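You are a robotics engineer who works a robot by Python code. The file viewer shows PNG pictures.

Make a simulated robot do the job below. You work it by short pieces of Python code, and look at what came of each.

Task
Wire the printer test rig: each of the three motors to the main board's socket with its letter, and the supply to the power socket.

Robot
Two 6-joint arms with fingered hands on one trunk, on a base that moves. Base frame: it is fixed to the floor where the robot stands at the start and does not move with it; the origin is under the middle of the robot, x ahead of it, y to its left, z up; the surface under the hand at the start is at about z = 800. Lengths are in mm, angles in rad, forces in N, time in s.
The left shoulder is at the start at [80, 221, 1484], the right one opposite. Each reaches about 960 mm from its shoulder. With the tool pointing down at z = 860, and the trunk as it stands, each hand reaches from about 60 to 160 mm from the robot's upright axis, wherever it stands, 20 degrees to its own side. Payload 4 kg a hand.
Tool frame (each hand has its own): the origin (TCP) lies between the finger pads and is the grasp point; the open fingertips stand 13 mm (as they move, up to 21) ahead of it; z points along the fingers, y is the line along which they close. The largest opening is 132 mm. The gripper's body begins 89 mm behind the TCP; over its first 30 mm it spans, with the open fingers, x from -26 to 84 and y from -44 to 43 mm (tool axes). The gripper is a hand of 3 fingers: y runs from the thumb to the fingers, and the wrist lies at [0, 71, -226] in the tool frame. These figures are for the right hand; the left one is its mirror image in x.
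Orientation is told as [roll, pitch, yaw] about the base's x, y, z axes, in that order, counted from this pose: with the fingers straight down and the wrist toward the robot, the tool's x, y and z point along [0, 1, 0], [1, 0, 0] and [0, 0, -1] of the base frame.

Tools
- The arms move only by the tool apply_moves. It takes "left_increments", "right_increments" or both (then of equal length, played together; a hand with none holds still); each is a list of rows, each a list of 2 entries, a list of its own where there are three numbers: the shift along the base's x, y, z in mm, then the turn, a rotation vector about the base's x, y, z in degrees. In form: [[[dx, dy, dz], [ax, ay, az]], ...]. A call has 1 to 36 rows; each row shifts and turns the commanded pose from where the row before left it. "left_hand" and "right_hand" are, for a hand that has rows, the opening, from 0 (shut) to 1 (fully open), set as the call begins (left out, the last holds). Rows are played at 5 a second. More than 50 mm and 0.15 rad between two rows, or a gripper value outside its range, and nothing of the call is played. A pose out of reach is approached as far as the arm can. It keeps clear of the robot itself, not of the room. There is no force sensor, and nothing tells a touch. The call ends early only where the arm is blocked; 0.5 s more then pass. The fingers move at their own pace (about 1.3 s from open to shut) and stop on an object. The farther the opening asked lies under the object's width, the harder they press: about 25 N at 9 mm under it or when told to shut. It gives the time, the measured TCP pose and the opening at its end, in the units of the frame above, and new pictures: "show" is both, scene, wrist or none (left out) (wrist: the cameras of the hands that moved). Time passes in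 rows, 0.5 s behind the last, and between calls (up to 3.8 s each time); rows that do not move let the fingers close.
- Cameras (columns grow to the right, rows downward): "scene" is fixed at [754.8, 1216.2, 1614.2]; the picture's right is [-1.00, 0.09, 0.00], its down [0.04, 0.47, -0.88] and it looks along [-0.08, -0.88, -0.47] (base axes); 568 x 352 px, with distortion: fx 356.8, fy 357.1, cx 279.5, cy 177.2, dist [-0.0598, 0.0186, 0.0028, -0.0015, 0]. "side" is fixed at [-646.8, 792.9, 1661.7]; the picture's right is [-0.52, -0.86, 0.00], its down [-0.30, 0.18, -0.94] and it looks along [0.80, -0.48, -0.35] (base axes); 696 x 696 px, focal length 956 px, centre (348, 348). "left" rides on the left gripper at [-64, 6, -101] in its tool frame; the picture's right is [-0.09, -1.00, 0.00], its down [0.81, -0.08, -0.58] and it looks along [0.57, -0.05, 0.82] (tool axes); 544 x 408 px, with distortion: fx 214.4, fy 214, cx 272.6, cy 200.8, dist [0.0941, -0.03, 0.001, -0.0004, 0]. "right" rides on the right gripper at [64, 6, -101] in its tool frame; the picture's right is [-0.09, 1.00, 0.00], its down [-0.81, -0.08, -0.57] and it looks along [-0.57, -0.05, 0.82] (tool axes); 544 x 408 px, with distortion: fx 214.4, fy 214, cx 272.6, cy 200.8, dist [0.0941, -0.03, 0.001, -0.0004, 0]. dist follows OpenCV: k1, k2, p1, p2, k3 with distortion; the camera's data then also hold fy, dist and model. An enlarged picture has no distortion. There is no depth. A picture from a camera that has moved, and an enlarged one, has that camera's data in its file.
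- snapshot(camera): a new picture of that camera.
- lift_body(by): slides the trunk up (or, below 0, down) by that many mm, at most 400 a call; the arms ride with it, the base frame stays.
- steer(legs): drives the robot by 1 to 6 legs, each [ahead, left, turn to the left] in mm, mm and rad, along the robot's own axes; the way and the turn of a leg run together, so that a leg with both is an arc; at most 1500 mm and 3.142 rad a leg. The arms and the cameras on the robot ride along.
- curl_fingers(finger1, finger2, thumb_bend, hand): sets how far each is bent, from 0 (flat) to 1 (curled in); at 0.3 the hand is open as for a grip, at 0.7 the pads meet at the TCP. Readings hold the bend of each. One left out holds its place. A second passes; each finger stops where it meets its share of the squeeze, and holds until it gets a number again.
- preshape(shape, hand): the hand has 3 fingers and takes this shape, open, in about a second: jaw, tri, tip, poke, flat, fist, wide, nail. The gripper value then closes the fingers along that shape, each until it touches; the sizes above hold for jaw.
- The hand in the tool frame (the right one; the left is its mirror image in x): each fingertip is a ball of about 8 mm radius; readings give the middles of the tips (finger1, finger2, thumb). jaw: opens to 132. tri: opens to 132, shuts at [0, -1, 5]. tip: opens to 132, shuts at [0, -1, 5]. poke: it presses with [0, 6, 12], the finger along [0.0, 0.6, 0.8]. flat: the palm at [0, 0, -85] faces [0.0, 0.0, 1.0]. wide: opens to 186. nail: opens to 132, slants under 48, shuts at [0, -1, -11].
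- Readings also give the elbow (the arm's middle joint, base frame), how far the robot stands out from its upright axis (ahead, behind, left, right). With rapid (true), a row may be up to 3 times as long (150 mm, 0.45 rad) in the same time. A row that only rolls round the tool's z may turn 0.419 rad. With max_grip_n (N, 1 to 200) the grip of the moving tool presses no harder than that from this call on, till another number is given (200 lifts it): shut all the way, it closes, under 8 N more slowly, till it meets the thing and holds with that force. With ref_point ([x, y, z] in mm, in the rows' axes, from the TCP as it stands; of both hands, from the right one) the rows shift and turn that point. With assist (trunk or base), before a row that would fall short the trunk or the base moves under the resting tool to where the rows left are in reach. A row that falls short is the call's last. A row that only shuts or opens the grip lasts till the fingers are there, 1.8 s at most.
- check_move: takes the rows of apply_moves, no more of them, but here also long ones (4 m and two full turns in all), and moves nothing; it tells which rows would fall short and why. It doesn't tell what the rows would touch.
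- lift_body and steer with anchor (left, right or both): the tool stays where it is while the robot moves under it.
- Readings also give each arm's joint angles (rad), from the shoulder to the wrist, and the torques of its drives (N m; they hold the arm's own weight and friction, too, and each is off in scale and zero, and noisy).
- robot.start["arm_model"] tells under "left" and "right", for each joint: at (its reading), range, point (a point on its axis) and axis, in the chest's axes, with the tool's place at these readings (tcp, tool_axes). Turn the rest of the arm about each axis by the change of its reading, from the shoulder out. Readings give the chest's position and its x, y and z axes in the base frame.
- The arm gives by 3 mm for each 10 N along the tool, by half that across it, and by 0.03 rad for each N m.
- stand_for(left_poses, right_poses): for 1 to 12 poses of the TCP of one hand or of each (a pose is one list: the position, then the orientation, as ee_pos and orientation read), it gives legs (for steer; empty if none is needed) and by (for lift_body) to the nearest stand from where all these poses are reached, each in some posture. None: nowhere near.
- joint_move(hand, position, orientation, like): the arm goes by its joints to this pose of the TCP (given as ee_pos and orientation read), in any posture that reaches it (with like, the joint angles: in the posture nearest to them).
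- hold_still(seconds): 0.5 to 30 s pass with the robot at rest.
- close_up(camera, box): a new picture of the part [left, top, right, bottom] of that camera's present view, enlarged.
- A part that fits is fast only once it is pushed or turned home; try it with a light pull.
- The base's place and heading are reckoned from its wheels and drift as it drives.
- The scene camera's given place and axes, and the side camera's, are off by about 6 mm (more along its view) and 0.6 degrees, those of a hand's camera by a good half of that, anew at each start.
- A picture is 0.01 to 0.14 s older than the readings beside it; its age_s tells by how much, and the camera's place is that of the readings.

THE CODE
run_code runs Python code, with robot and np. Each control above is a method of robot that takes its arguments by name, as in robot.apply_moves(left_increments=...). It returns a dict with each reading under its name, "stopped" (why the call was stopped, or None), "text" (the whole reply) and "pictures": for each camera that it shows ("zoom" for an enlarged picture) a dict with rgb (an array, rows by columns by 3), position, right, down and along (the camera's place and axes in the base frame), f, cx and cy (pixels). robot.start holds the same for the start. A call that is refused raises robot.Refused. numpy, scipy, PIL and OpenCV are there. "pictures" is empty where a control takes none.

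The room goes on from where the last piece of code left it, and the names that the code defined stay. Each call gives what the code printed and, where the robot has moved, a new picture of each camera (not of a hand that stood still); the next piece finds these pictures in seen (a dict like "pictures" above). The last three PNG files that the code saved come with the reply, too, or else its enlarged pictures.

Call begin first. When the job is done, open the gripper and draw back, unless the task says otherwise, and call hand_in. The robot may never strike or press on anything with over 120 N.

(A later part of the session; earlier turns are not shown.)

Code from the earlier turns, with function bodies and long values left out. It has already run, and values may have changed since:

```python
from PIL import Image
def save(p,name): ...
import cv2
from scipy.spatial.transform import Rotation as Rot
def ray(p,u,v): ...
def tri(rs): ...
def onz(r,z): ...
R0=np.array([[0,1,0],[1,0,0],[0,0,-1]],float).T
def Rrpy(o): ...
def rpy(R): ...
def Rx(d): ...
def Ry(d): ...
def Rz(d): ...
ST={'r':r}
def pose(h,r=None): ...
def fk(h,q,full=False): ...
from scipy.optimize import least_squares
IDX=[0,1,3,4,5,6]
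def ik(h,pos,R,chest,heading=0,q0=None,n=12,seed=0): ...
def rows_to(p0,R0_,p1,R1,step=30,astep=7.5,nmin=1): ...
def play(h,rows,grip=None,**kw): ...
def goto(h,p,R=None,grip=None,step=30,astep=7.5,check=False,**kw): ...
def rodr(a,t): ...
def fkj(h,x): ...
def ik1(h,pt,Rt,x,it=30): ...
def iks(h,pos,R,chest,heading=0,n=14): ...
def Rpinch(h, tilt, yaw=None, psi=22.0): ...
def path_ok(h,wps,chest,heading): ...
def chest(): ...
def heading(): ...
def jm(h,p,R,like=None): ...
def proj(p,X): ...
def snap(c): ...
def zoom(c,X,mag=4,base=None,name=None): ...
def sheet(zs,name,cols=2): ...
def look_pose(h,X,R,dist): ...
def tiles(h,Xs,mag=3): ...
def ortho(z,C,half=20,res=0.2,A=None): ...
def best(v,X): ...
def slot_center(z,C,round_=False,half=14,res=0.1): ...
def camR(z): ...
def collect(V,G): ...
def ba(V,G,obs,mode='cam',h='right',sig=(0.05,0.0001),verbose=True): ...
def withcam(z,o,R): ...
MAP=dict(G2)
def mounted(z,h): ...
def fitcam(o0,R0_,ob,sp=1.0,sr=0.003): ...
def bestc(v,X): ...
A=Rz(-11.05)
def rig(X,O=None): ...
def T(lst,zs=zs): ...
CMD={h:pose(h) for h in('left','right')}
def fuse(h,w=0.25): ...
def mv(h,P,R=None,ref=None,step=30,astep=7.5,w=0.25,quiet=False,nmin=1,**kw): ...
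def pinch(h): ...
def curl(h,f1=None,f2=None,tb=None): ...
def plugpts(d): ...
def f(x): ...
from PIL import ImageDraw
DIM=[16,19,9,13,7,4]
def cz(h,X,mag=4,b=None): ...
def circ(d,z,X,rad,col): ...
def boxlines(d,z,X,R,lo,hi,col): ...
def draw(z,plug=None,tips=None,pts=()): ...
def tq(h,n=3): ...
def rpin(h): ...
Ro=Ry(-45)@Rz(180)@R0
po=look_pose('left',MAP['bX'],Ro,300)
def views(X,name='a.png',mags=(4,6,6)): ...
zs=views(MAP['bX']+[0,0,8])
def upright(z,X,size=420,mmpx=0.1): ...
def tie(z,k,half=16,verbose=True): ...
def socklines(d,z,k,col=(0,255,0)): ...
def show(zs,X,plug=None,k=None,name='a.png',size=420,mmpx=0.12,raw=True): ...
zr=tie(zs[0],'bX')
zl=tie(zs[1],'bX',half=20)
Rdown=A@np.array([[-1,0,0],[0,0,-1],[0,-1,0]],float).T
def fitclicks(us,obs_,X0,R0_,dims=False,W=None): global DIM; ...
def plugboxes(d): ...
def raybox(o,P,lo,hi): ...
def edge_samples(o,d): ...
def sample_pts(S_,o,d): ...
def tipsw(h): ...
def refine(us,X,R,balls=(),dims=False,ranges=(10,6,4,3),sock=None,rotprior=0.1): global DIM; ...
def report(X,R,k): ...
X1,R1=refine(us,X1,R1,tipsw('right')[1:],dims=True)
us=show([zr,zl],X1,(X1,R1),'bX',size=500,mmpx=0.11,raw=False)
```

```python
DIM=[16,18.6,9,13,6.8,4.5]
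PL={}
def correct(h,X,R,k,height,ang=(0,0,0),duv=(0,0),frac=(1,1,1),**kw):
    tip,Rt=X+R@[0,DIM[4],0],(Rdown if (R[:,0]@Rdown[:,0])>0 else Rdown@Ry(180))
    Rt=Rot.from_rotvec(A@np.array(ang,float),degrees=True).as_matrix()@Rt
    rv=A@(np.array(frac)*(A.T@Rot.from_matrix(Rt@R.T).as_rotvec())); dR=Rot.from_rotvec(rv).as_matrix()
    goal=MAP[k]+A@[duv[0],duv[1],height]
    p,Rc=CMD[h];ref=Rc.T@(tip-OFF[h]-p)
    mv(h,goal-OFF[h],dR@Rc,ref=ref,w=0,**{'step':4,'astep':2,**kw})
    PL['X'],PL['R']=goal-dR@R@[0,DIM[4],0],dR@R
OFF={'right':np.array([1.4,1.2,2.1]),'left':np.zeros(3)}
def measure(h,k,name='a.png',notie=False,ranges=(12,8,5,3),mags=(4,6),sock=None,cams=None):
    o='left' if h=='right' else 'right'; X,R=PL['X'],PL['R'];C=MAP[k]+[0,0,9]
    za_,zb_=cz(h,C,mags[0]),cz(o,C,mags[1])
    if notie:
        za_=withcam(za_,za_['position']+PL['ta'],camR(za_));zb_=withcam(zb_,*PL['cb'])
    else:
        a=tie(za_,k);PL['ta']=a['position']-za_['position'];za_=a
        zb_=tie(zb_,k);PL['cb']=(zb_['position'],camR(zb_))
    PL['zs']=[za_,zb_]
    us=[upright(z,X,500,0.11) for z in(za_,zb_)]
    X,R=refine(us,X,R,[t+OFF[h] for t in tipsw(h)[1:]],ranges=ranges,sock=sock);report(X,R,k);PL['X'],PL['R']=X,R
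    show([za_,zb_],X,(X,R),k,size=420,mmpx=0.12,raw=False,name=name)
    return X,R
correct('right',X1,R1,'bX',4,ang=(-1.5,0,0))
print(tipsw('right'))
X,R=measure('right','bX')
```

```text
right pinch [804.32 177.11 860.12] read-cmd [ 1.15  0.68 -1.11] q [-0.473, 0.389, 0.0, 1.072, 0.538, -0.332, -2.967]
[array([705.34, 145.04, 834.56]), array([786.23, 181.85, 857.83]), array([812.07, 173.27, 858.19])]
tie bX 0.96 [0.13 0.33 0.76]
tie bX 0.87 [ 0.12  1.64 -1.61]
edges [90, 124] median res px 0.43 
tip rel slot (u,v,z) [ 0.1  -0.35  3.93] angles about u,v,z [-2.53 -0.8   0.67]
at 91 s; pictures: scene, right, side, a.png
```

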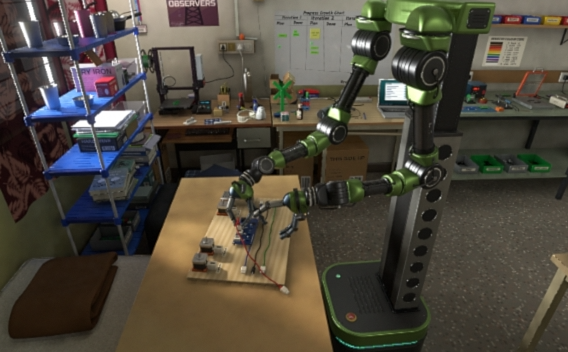

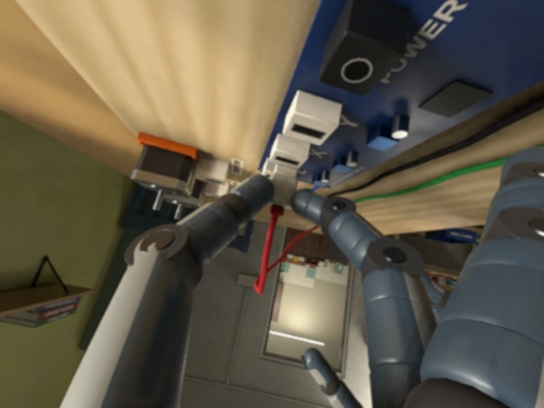

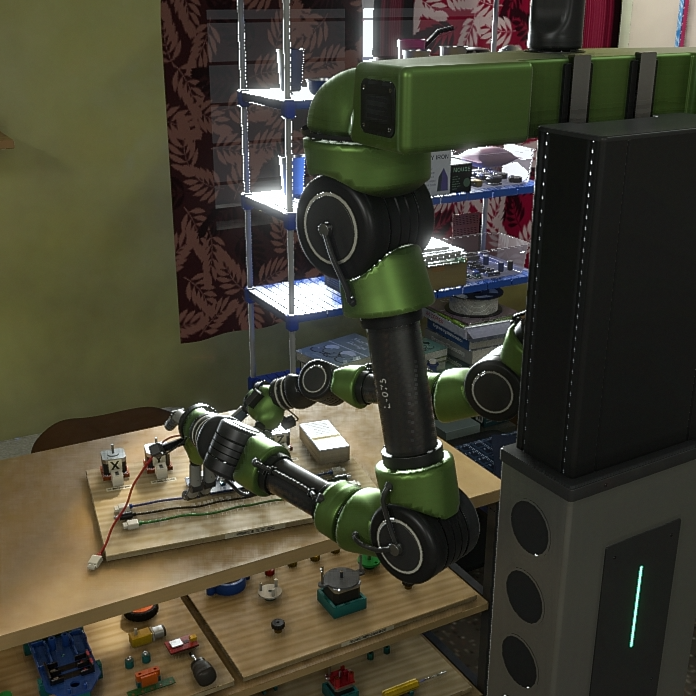

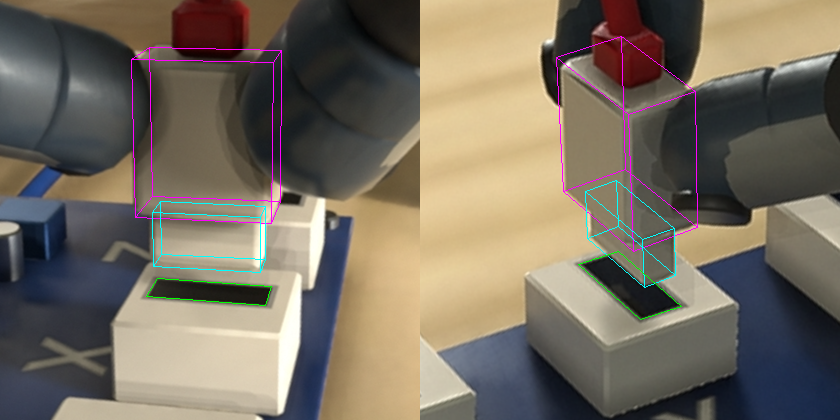

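```python
correct('right',X,R,'bX',10,ang=(-2,0,0))
r=robot.lift_body(by=-60,anchor='both');ST['r']=r;print(r['stopped'],r['right_joint angles'],r['left_elbow'],r['right_elbow'],pose('right')[0]-CMD['right'][0],pose('left')[0]-CMD['left'][0])
X,R=measure('right','bX',ranges=(20,12,8,5,3))
```

```text
right pinch [804.51 177.13 866.07] read-cmd [ 0.96 -0.14  0.14] q [-0.473, 0.384, 0.0, 1.094, 0.496, -0.347, -2.899]
None [-0.473, 0.363, 0.0, 1.299, 0.332, -0.515, -2.719] [153.9, 193.5, 988.5] [394.1, -142.0, 1018.3] [0.96 1.36 0.54] [-1.14 -1.37 -0.19]
tie bX 0.98 [0.07 0.35 0.73]
tie bX 0.98 [ 0.11  1.69 -1.67]
edges [94, 125] median res px 0.47 
tip rel slot (u,v,z) [-0.71  1.11 11.48] angles about u,v,z [-1.89  0.54 -0.4 ]
at 93 s; pictures: scene, right, side, a.png
```

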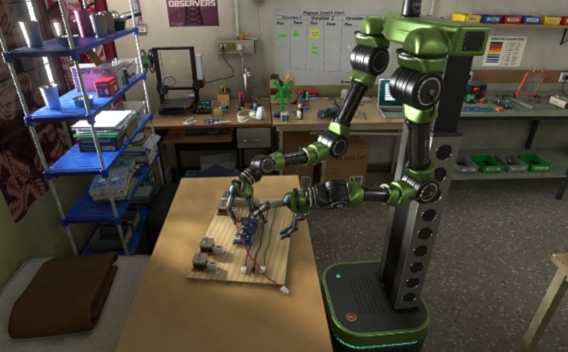

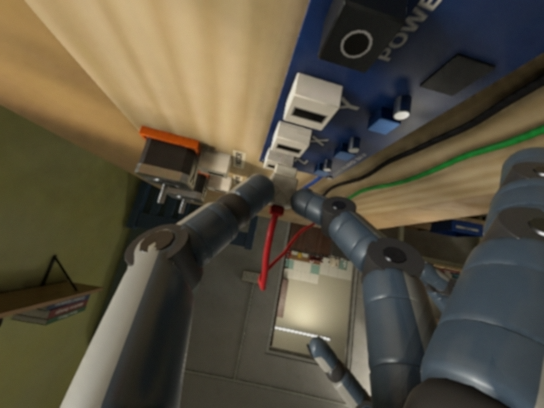

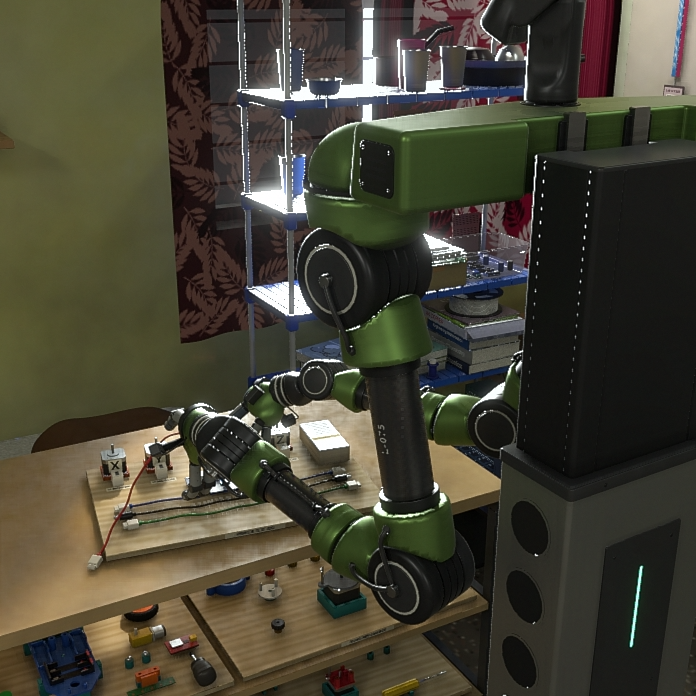

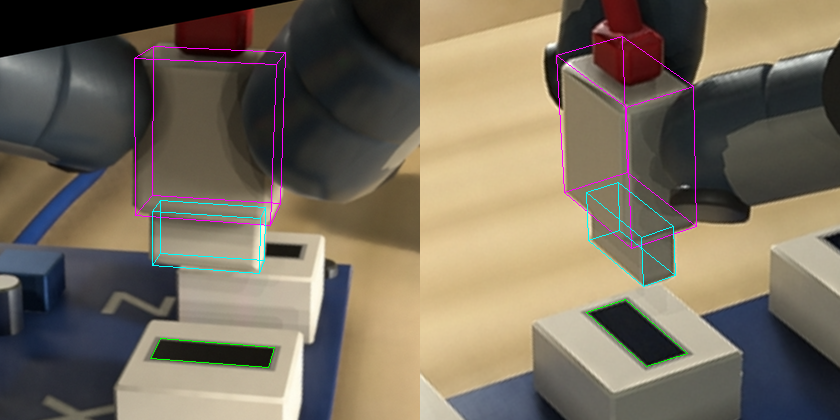

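```python
correct('right',X,R,'bX',1.5,ang=(-1.5,0,0),frac=(1,.5,.5))
X,R=measure('right','bX',name='b.png')
tip=A.T@(X+R@[0,DIM[4],0]-MAP['bX'])
print(ST['r']['right_joint torques'])
if np.abs(tip[:2]).max()<0.5:
    correct('right',X,R,'bX',1.0,frac=(0,0,0))
    for zz in(-1,-3):
        correct('right',PL['X'],PL['R'],'bX',zz,frac=(0,0,0));print(ST['r']['right_joint torques'])
    X,R=measure('right','bX',notie=True,sock=MAP['bX'][2],ranges=(25,15,8,5,3))
```

```text
right pinch [804.88 175.78 856.06] read-cmd [ 1.25  0.9  -0.21] q [-0.469, 0.36, 0.0, 1.265, 0.372, -0.473, -2.761]
tie bX 0.79 [0.27 0.54 1.39]
tie bX 0.61 [ 0.16  1.34 -1.23]
edges [85, 123] median res px 0.49 
tip rel slot (u,v,z) [ 0.41 -0.61  1.19] angles about u,v,z [-1.82  1.52 -0.27]
[0.49, 16.93, -0.14, 7.38, 0.23, 1.04, -0.05]
at 94 s; pictures: scene, right, side, b.png
```

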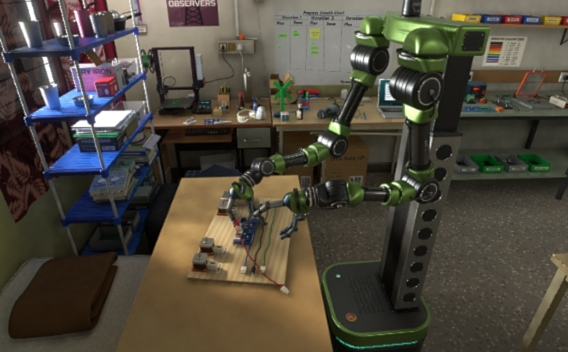

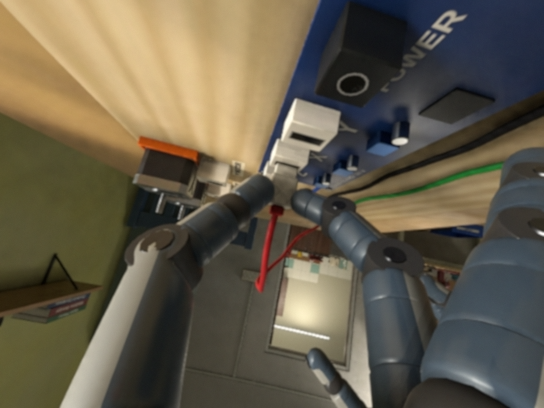

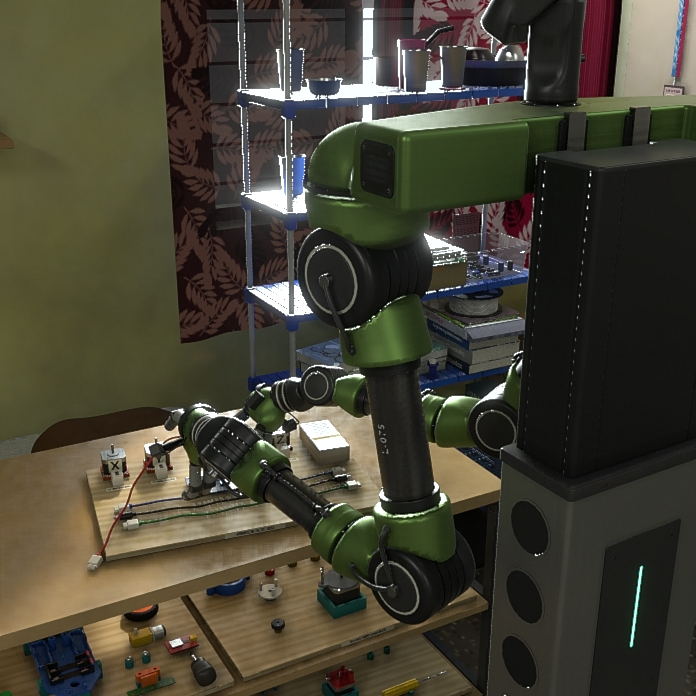

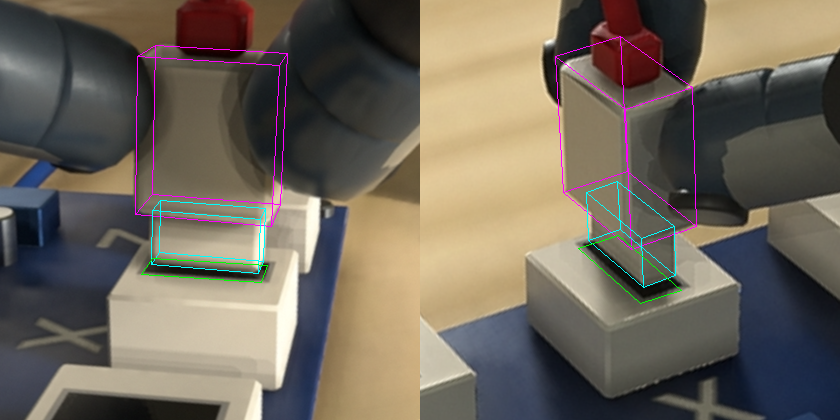

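```python
def boxedges(lo,hi,o,bottom=False):
    """visible edge samples of an axis box seen from o (box frame): points, tangents"""
    P=[];T_=[];lo=np.array(lo,float);hi=np.array(hi,float)
    for ax in range(3):
        a1,a2=[a for a in range(3) if a!=ax]
        for s1 in(-1,1):
            for s2 in(-1,1):
                v1=s1*(o[a1]-(hi if s1>0 else lo)[a1])>0;v2=s2*(o[a2]-(hi if s2>0 else lo)[a2])>0
                if not(v1 or v2):continue
                if ax!=2 and s2<0 and not bottom: continue
                for s in np.linspace(.1,.9,max(3,int((hi[ax]-lo[ax])/0.8))):
                    p=np.zeros(3);p[ax]=lo[ax]+s*(hi[ax]-lo[ax]);p[a1]=(hi if s1>0 else lo)[a1];p[a2]=(hi if s2>0 else lo)[a2]
                    t=np.zeros(3);t[ax]=1;P.append(p);T_.append(t)
    return np.array(P),np.array(T_)
SBOX={'b':([-10.1,-9.6,-11.5],[10.1,9.6,0]),'m':([-10.1,-9.6,-19],[18.5,9.6,0]),'bP':([-8,-8,-14],[8,8,0])}
def sockmodel(k,o):
    if k in('bP','sup'):
        t=np.linspace(0,2*np.pi,40,endpoint=False);P=4.1*np.c_[np.cos(t),np.sin(t),0*t];T_=np.c_[-np.sin(t),np.cos(t),0*t]
        if k=='sup': return P,T_
        P2,T2=boxedges(*SBOX['bP'],o);return np.r_[P,P2],np.r_[T_,T2]
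    P,T_=boxedges(*SBOX[k[0]],o);P2,T2=boxedges([-7.3,-2.9,-0.001],[7.3,2.9,0],np.array([0,0,100.]))
    return np.r_[P,P2],np.r_[T_,T2]
def search(u,g,Pw,Tw,rg):
    uv=proj(u,Pw);tg=proj(u,Pw+Tw*0.1)-uv;tg/=np.linalg.norm(tg,axis=1)[:,None]+1e-9;nn=np.c_[-tg[:,1],tg[:,0]]
    k=np.arange(-rg-1,rg+1.01,0.5);Q=uv[:,None]+nn[:,None]*k[None,:,None]
    val=sum(cv2.remap(g,(Q[...,0]+tg[:,0,None]*a).astype(np.float32),(Q[...,1]+tg[:,1,None]*a).astype(np.float32),cv2.INTER_LINEAR) for a in(-2,0,2))/3
    gr=np.linalg.norm(val[:,4:]-val[:,:-4],axis=2)/2;kk=k[2:-2];j=(gr*np.exp(-(kk/rg)**2*0.7)).argmax(1);st=gr[np.arange(len(j)),j]
    return uv+nn*kk[j][:,None],nn,np.sqrt(np.minimum(st,10)/10)*((st>1.5)&(j>0)&(j<len(kk)-1))
def tie2(z,k,shift=np.zeros(3),plug=None,ranges=(10,6,4,3)):
    z=withcam(z,z['position']+shift,camR(z));u=upright(z,MAP[k],420,0.11);g=cv2.GaussianBlur(u['rgb'].astype(np.float32),(0,0),1.2)
    P,T_=sockmodel(k,A.T@(u['position']-MAP[k]));Pw=MAP[k]+P@A.T;Tw=T_@A.T
    if plug is not None:
        X,R=plug;o=R.T@(u['position']-X);ok=np.ones(len(P),bool)
        for lo,hi,r in plugboxes(DIM): ok&=~raybox(o,(Pw-X)@R,lo-1,hi+1)
        Pw,Tw=Pw[ok],Tw[ok]
    B=np.stack([u['right'],u['down']],1);e=np.zeros(2)
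    for rg in ranges:
        tgt,nn,wt=search(u,g,Pw+B@e,Tw,rg)
        s=least_squares(lambda x:np.r_[((proj(u,Pw+B@x)-tgt)*nn).sum(1)*wt,x*0.1],e,loss='cauchy');e=s.x
    print(' tie2',k,'shift',shift-B@e,'n',(wt>0).sum(),'med',np.median(np.abs(s.fun[:-2][wt>0])).round(2))
    return withcam(z,z['position']-B@e,camR(z)),shift-B@e
def socklines(d,z,k,col=(0,255,0)):
    P,T_=sockmodel(k,A.T@(z['position']-MAP[k]))
    for u,v in proj(z,MAP[k]+P@A.T): d.ellipse([u-.6,v-.6,u+.6,v+.6],fill=col)
SH={'right':np.array([0.1,0.35,0.73]),'left':np.array([0.11,1.69,-1.67])}
def measure(h,k,name='a.png',first=False,ranges=(12,8,5,3),mags=(4,6),inside=False,refit=True):
    o='left' if h=='right' else 'right'; X,R=PL['X'],PL['R'];C=MAP[k]+[0,0,8];zs=[]
    for c,mg in zip((h,o),mags):
        z=cz(c,C,mg)
        if first: SH[c]=tie(z,k,half=20)['position']-z['position']
        z,SH[c]=tie2(z,k,SH[c],(X,R));zs.append(z)
    PL['zs']=zs
    if refit:
        us=[upright(z,X,500,0.11) for z in zs]
        X,R=refine(us,X,R,[t+OFF[h] for t in tipsw(h)[1:]],ranges=ranges,sock=MAP[k][2] if inside else None);report(X,R,k);PL['X'],PL['R']=X,R
    PL['us']=show(zs,X,(X,R),k,size=420,mmpx=0.12,raw=False,name=name)
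    return X,R
X,R=measure('right','bX')
```

```text
tie2 bX shift [-0.14  0.56  1.25] n 88 med 0.08
 tie2 bX shift [ 0.26  1.92 -1.74] n 126 med 0.51
edges [93, 125] median res px 0.52 
tip rel slot (u,v,z) [-0.05  0.15  0.81] angles about u,v,z [-1.85  1.84 -0.22]
at 94 s; pictures: a.png
```

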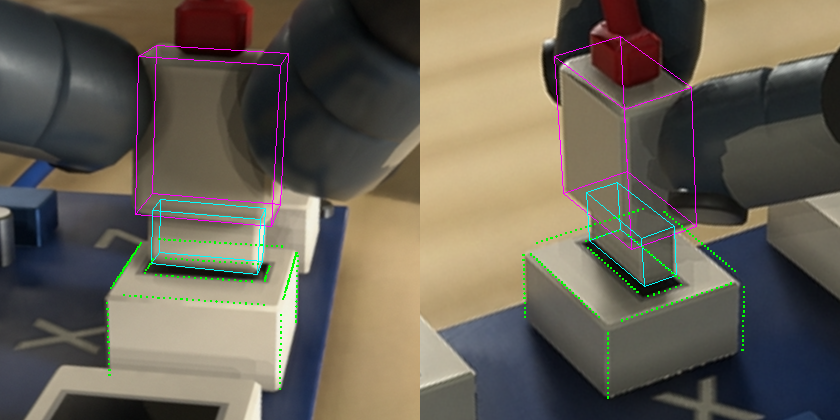

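```python
SBOX={'b':([-9.8,-9.2,-11.5],[9.8,9.2,-0.15]),'m':([-9.8,-9.2,-19],[18.5,9.2,-0.15]),'bP':([-8,-8,-14],[8,8,-0.15])}
def Fz(h,t,t0):
    q=np.array(ST['r'][h+'_joint angles'])[IDX];J=fkj(h,q)[2][:3]*0.2
    W=np.array([1/.5,1/1.2,1/.6,1/.15,1/.15,1/.12])
    return -np.linalg.lstsq((J.T*W[:,None]),(t-t0)*W,rcond=None)[0]
def push(h,d,n=1):
    for i in range(n):
        mv(h,pinch(h)+[0,0,-d],w=0,quiet=True);PL['X']=PL['X']+[0,0,-d]
        t=np.array(ST['r'][h+'_joint torques'])[IDX];print('depth cmd',round(MAP[PL['k']][2]-(PL['X'][2]-DIM[4]),1),'read-cmd',rpin(h)-pinch(h),'F',Fz(h,t,PL['t0']))
PL['k']='bX';PL['t0']=tq('right')
push('right',2,2)
X,R=measure('right','bX',inside=True,ranges=(20,12,8,5,3))
```

```text
depth cmd 1.2 read-cmd [0.56 0.5  0.61] F [-0.05  0.33  0.62]
depth cmd 3.2 read-cmd [0.37 0.5  1.63] F [-0.77 -2.38  3.76]
 tie2 bX shift [-0.58  0.62  1.41] n 87 med 0.09
 tie2 bX shift [ 0.19  1.75 -1.64] n 99 med 0.47
edges [63, 112] median res px 0.43 
tip rel slot (u,v,z) [ 0.78 -0.3  -1.06] angles about u,v,z [-1.06 -0.73  0.7 ]
at 96 s; pictures: scene, side, a.png
```

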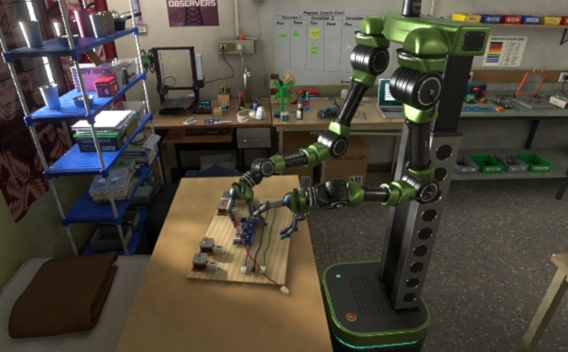

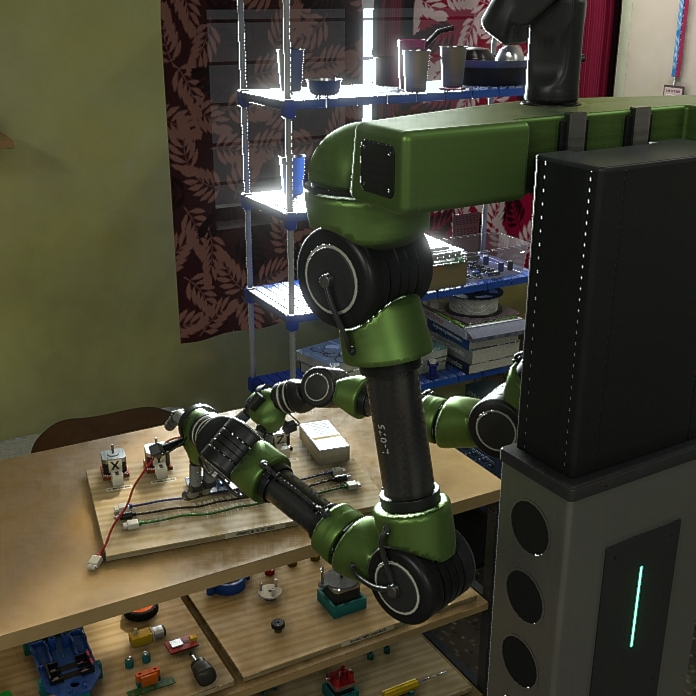

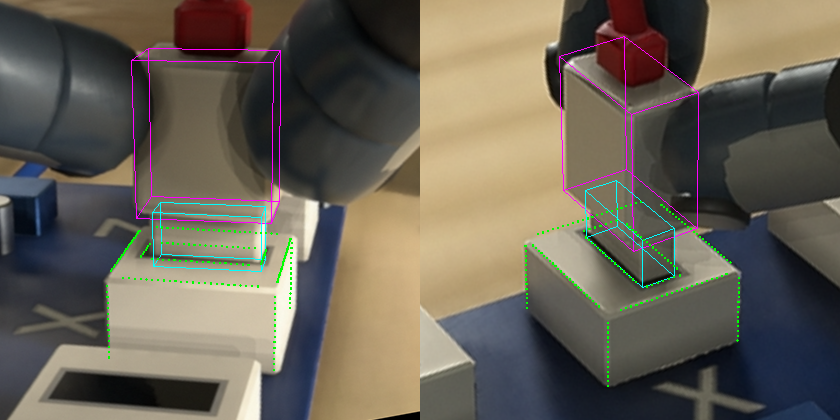

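```python
def nudge(h,duv,dz=0):
    d=A@np.array([duv[0],duv[1],dz],float);mv(h,pinch(h)+d,w=0,quiet=True);PL['X']=PL['X']+d
    t=np.array(ST['r'][h+'_joint torques'])[IDX];print('nudge',duv,dz,'read-cmd',A.T@(rpin(h)-pinch(h)),'F',A.T@Fz(h,t,PL['t0']))
u0=[upright(z,MAP['bX']+[0,0,3],420,0.07) for z in PL['zs']]
nudge('right',(0,0),2.5);nudge('right',(-0.7,0.2),0);nudge('right',(0,0),-2.5);nudge('right',(0,0),-1.5)
X,R=measure('right','bX',inside=True,ranges=(25,12,8,5,3),name='b.png')
sheet(u0+[upright(z,MAP['bX']+[0,0,3],420,0.07) for z in PL['zs']],'a.png',2)
```

```text
nudge (0, 0) 2.5 read-cmd [ 0.14  0.63 -0.48] F [ 0.78 -1.34  0.78]
nudge (-0.7, 0.2) 0 read-cmd [1.58 0.78 0.32] F [ 0.15 -0.42 -0.39]
nudge (0, 0) -2.5 read-cmd [ 0.28 -0.9   2.43] F [-0.48 -3.76  4.59]
nudge (0, 0) -1.5 read-cmd [ 0.44 -0.66  3.53] F [ 0.79 -0.52  3.8 ]
 tie2 bX shift [-0.58  0.6   1.34] n 87 med 0.04
 tie2 bX shift [ 0.18  1.74 -1.64] n 100 med 0.48
edges [68, 110] median res px 0.36 
tip rel slot (u,v,z) [ 0.66 -0.18 -1.1 ] angles about u,v,z [-1.63 -0.7   0.87]
at 99 s; pictures: scene, side, b.png, a.png
```

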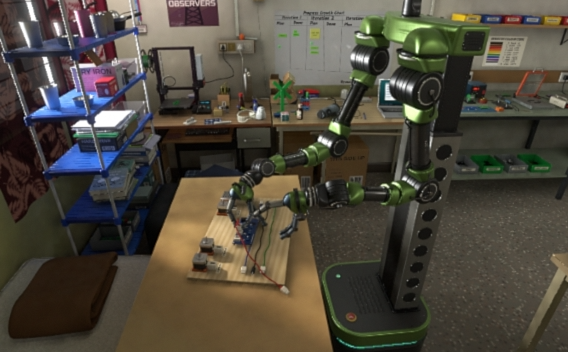

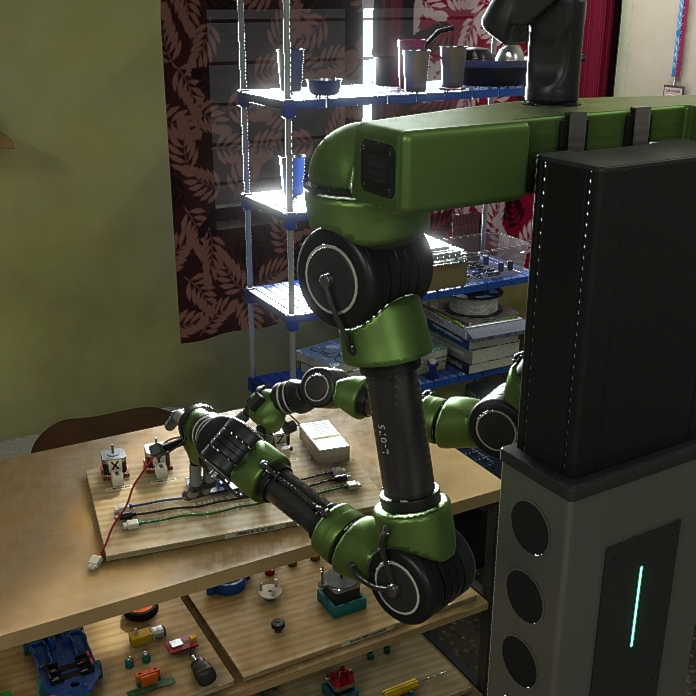

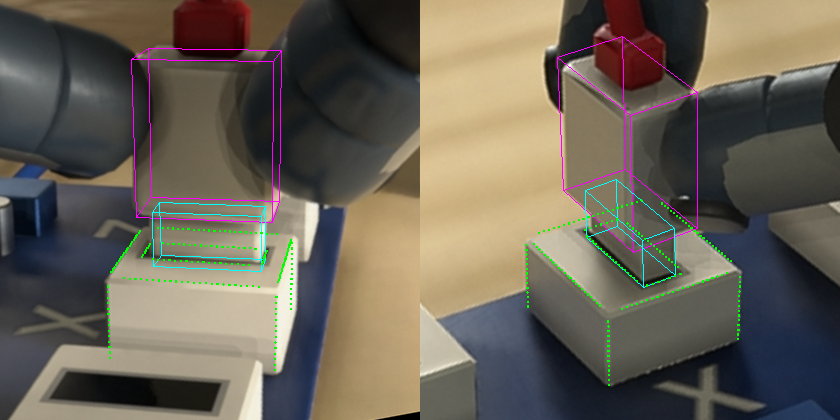

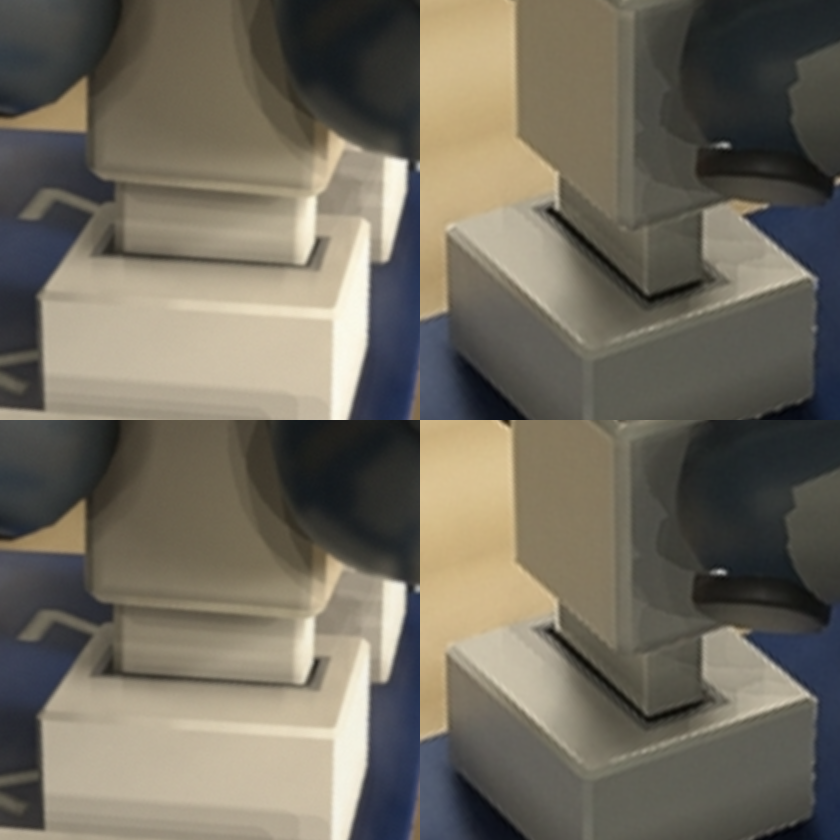

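```python
def look(k,h,name='a.png',mmpx=0.09,dz=6,mags=(4,6)):
    o='left' if h=='right' else 'right';zs=[]
    for c,mg in zip((h,o),mags):
        z=cz(c,MAP[k]+[0,0,8],mg);zs.append(upright(withcam(z,z['position']+SH[c],camR(z)),MAP[k]+[0,0,dz],400,mmpx))
    if name: sheet(zs,name,2)
    return zs
L=[]
for i in range(4):
    nudge('right',(0,0),-1.5)
    if i%2: L+=look('bX','right',None)
print(ST['r']['right_fingertips'],tipsw('right'))
sheet(L,'a.png',2)
```

```text
nudge (0, 0) -1.5 read-cmd [-0.42  1.1   4.95] F [ 0.22 -1.23  5.24]
nudge (0, 0) -1.5 read-cmd [-0.58  0.97  5.97] F [-0.05 -2.32  6.92]
nudge (0, 0) -1.5 read-cmd [0.72 0.   4.07] F [ 0.23 -1.92  7.17]
nudge (0, 0) -1.5 read-cmd [0.99 0.26 5.47] F [-0.7  -2.01  8.52]
[[11.7, 104.1, -13.4], [-11.7, 16.8, 5.6], [-0.2, -6.7, 4.7]] [array([704.85, 145.31, 819.04]), array([786.94, 179.98, 843.29]), array([811.94, 172.25, 842.52])]
at 101 s; pictures: scene, right, side, a.png
```

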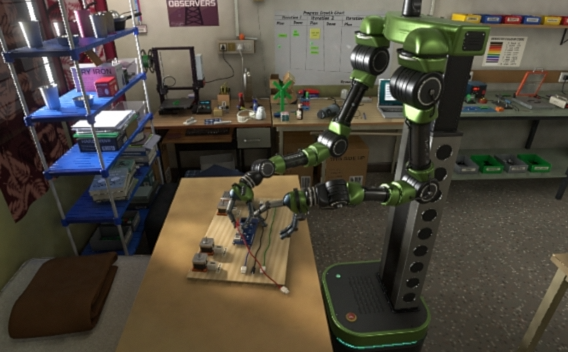

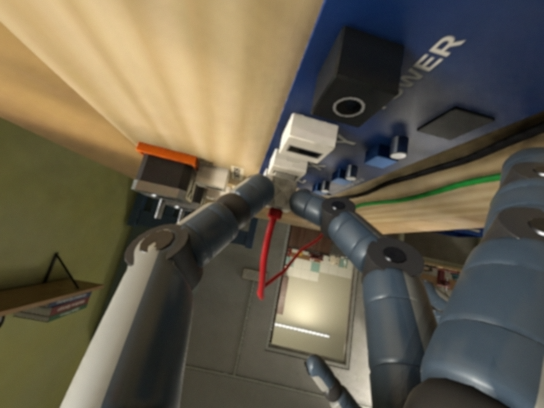

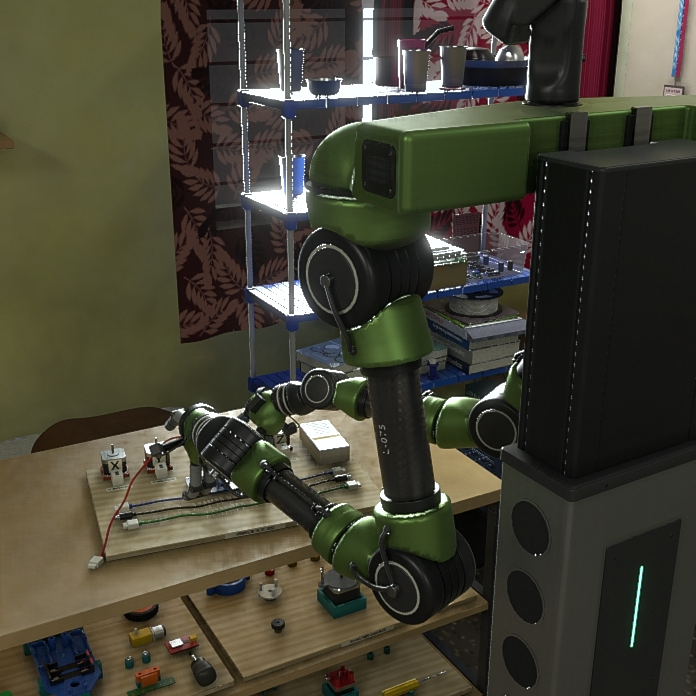

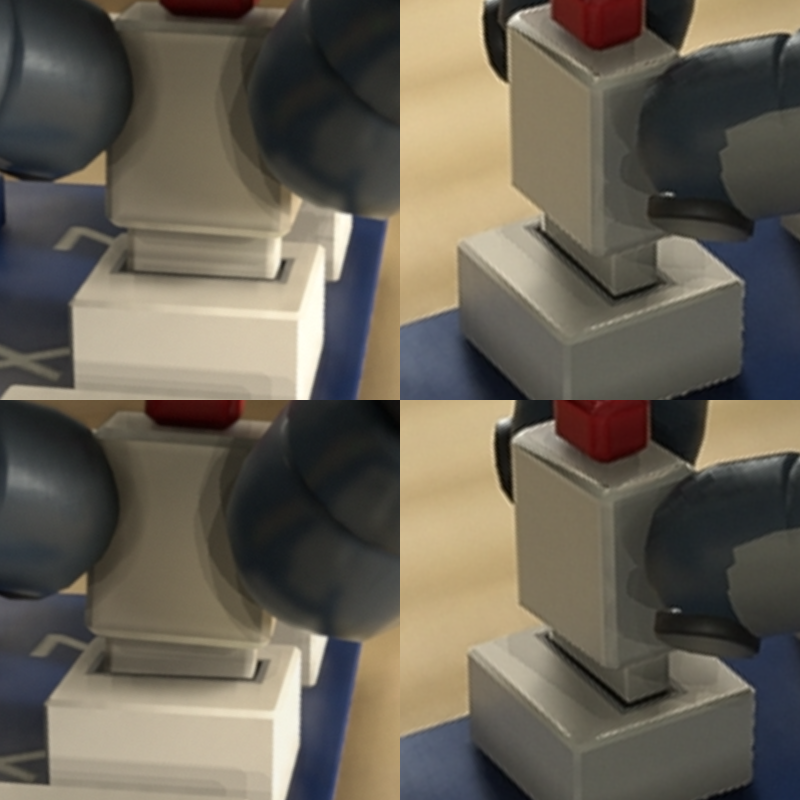

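```python
L=[]
for i in range(4):
    nudge('right',(0,0),-1.5)
    if i%2: L+=look('bX','right',None)
print(ST['r']['right_fingertips'])
sheet(L,'a.png',2)
```

```text
nudge (0, 0) -1.5 read-cmd [ 0.79 -0.19  6.5 ] F [-0.66 -2.89 10.4 ]
nudge (0, 0) -1.5 read-cmd [ 0.86 -0.59  6.79] F [-1.25 -1.72 11.96]
nudge (0, 0) -1.5 read-cmd [ 0.74 -2.14  4.15] F [-0.98 -4.93  7.51]
nudge (0, 0) -1.5 read-cmd [ 1.05 -2.18  5.75] F [ 0.33 -6.23  8.41]
[[11.9, 103.6, -14.4], [-12.4, 13.8, 5.0], [0.6, -2.1, 6.0]]
at 103 s; pictures: scene, right, side, a.png
```

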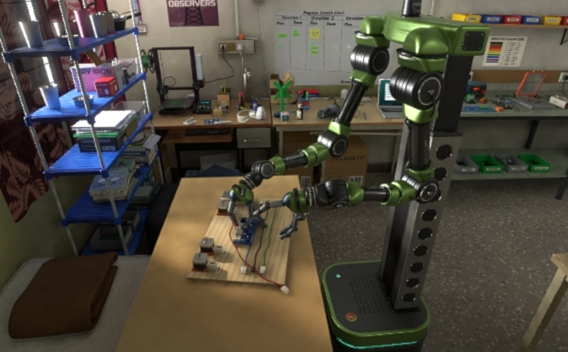

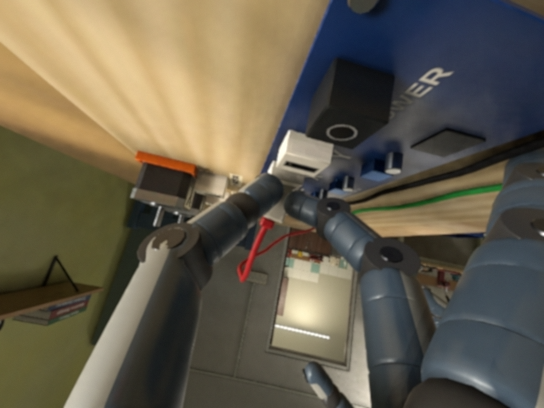

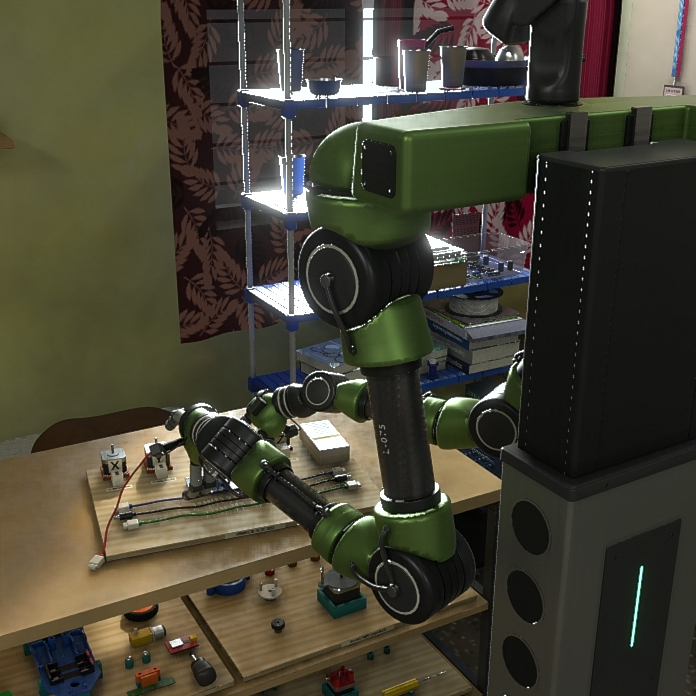

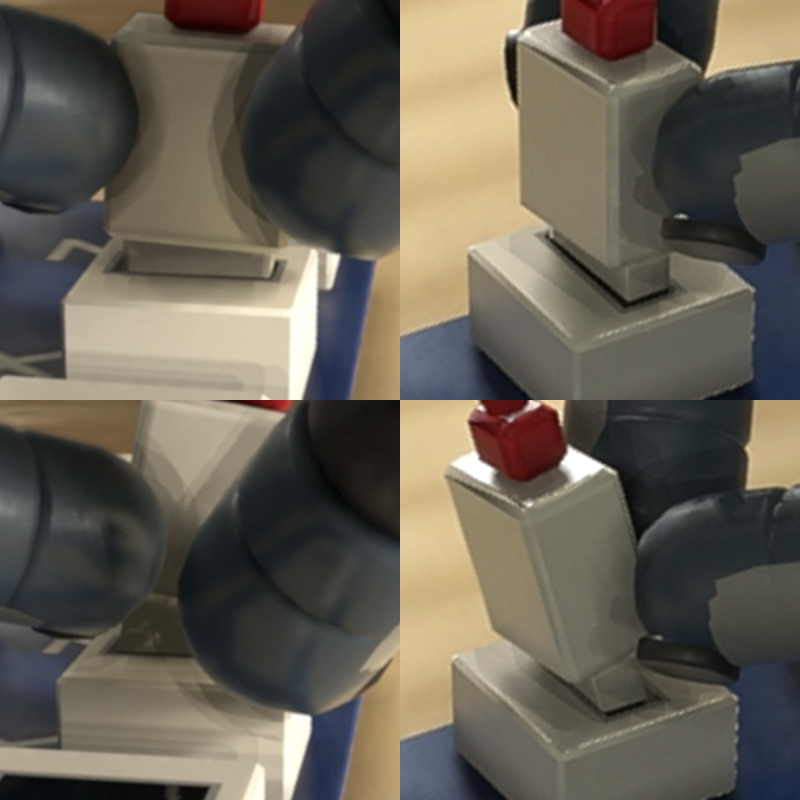

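```python
nudge('right',(0,-1.5),3.5)
L=look('bX','right',None,mmpx=0.14,dz=10)
curl('right',None,0.6,0.62)
r=robot.hold_still(seconds=1);ST['r']=r
L+=look('bX','right',None,mmpx=0.14,dz=10)
sheet(L,'a.png',2)
```

```text
nudge (0, -1.5) 3.5 read-cmd [ 0.87 -0.81  2.25] F [ 1.68 -1.29  3.75]
right tips [[12.0, 102.6, -13.8], [-12.1, 22.7, 5.4], [-0.2, -15.6, 6.2]] [0.0, 0.61, 0.68]
at 107 s; pictures: scene, right, side, a.png
```

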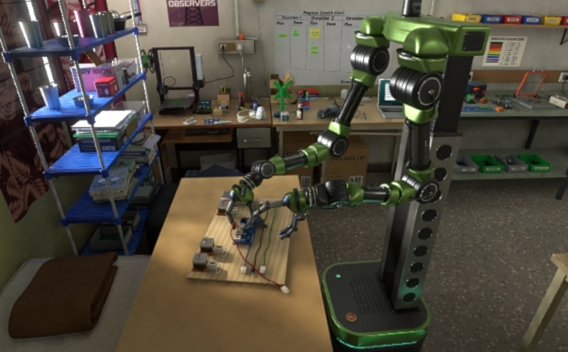

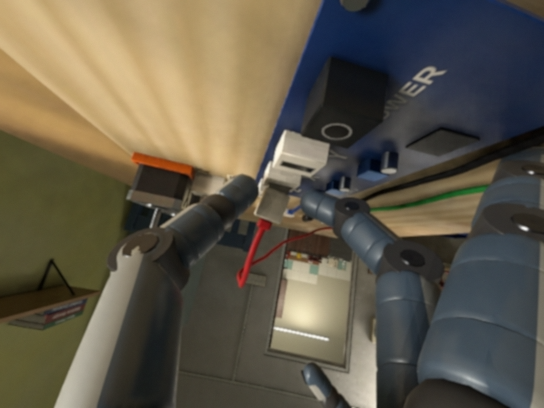

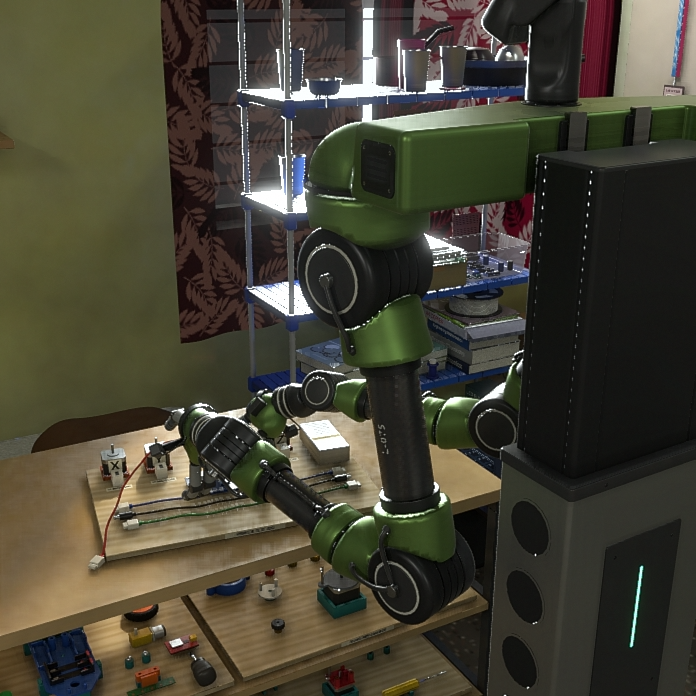

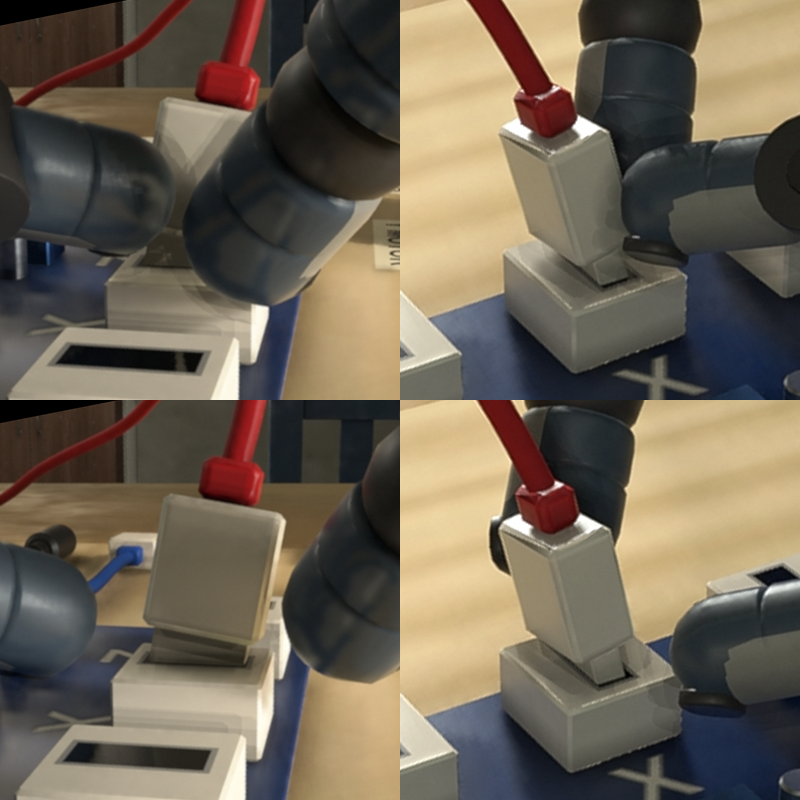

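```python
us=L[2:]
def sub(o,dy): return {k:(v[0],v[1]-dy) for k,v in o.items()}
X,R=fitclicks(us,[sub({'Frt':(142,623),'Flt':(257,647),'Rrt':(161,493),'Rlt':(279,516)},400),sub({'Rlb':(497,521),'Rrb':(545,558),'Rrt':(620,540),'Flb':(535,636),'Frb':(577,673),'Frt':(638,645)},400)],PL['X']+[0,0,5],PL['R'])
PL['X'],PL['R']=X,R;report(X,R,'bX')
X,R=measure('right','bX',inside=True,ranges=(8,5,3))
print([A.T@(t+OFF['right']-MAP['bX']) for t in tipsw('right')],rpin('right')-pinch('right'))
u=PL['us'];sheet([draw(withcam(z,z['position']-OFF['right'],camR(z)),None,'right') for z in u],'b.png')
```

```text
clicks max res 11.7 []
tip rel slot (u,v,z) [-0.78  1.45 -2.51] angles about u,v,z [-10.3    7.39  -3.4 ]
 tie2 bX shift [-0.65  0.3   0.33] n 99 med 0.36
 tie2 bX shift [-0.83  0.74 -1.75] n 109 med 0.58
edges [121, 116] median res px 0.43 
tip rel slot (u,v,z) [-1.12  0.01 -2.82] angles about u,v,z [-11.68   8.42  -0.91]
[array([-87.86, -59.22, -12.98]), array([-18.63,  -9.73,   9.18]), array([21.42, -8.1 , 10.76])] [0.27 1.24 0.78]
at 107 s; pictures: a.png, b.png
```

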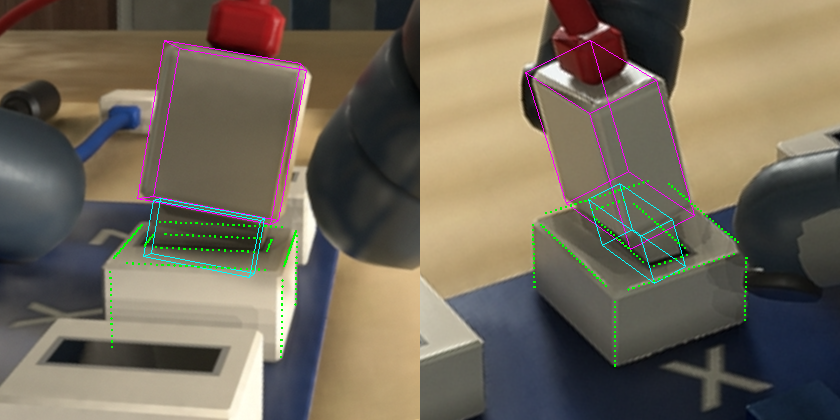

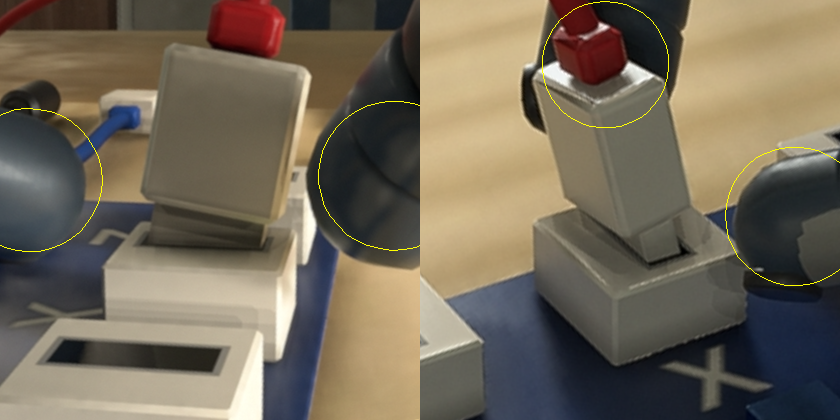

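```python
OFF['right']=np.array([0.5,0.7,1.0])
nudge('right',(0,0),8)
Pt=X+R@[0,-12,0]+A@[0,0.5,0];print(A.T@(Pt-MAP['bX']))
Rg=Rot.from_rotvec(A@[0,6,0],degrees=True).as_matrix()@Rpinch('right',-26)
curl('right',None,0.6,0.61)
mv('right',Pt-OFF['right'],Rg,step=4,astep=3,w=0.2)
L=look('bX','right',mmpx=0.14,dz=12)
```

```text
nudge (0, 0) 8 read-cmd [ 0.65  0.68 -0.61] F [-1.18 -1.82  1.15]
[ 1.64  4.28 15.39]
right tips [[12.0, 104.0, -13.1], [-12.0, 23.6, 5.4], [0.9, -24.2, 4.2]] [0.0, 0.6, 0.61]
right pinch [804.47 188.81 846.99] read-cmd [ 0.74  0.48 -0.02] q [-0.532, 0.543, 0.0, 1.119, 0.094, -0.787, -2.642]
at 110 s; pictures: scene, right, side, a.png
```

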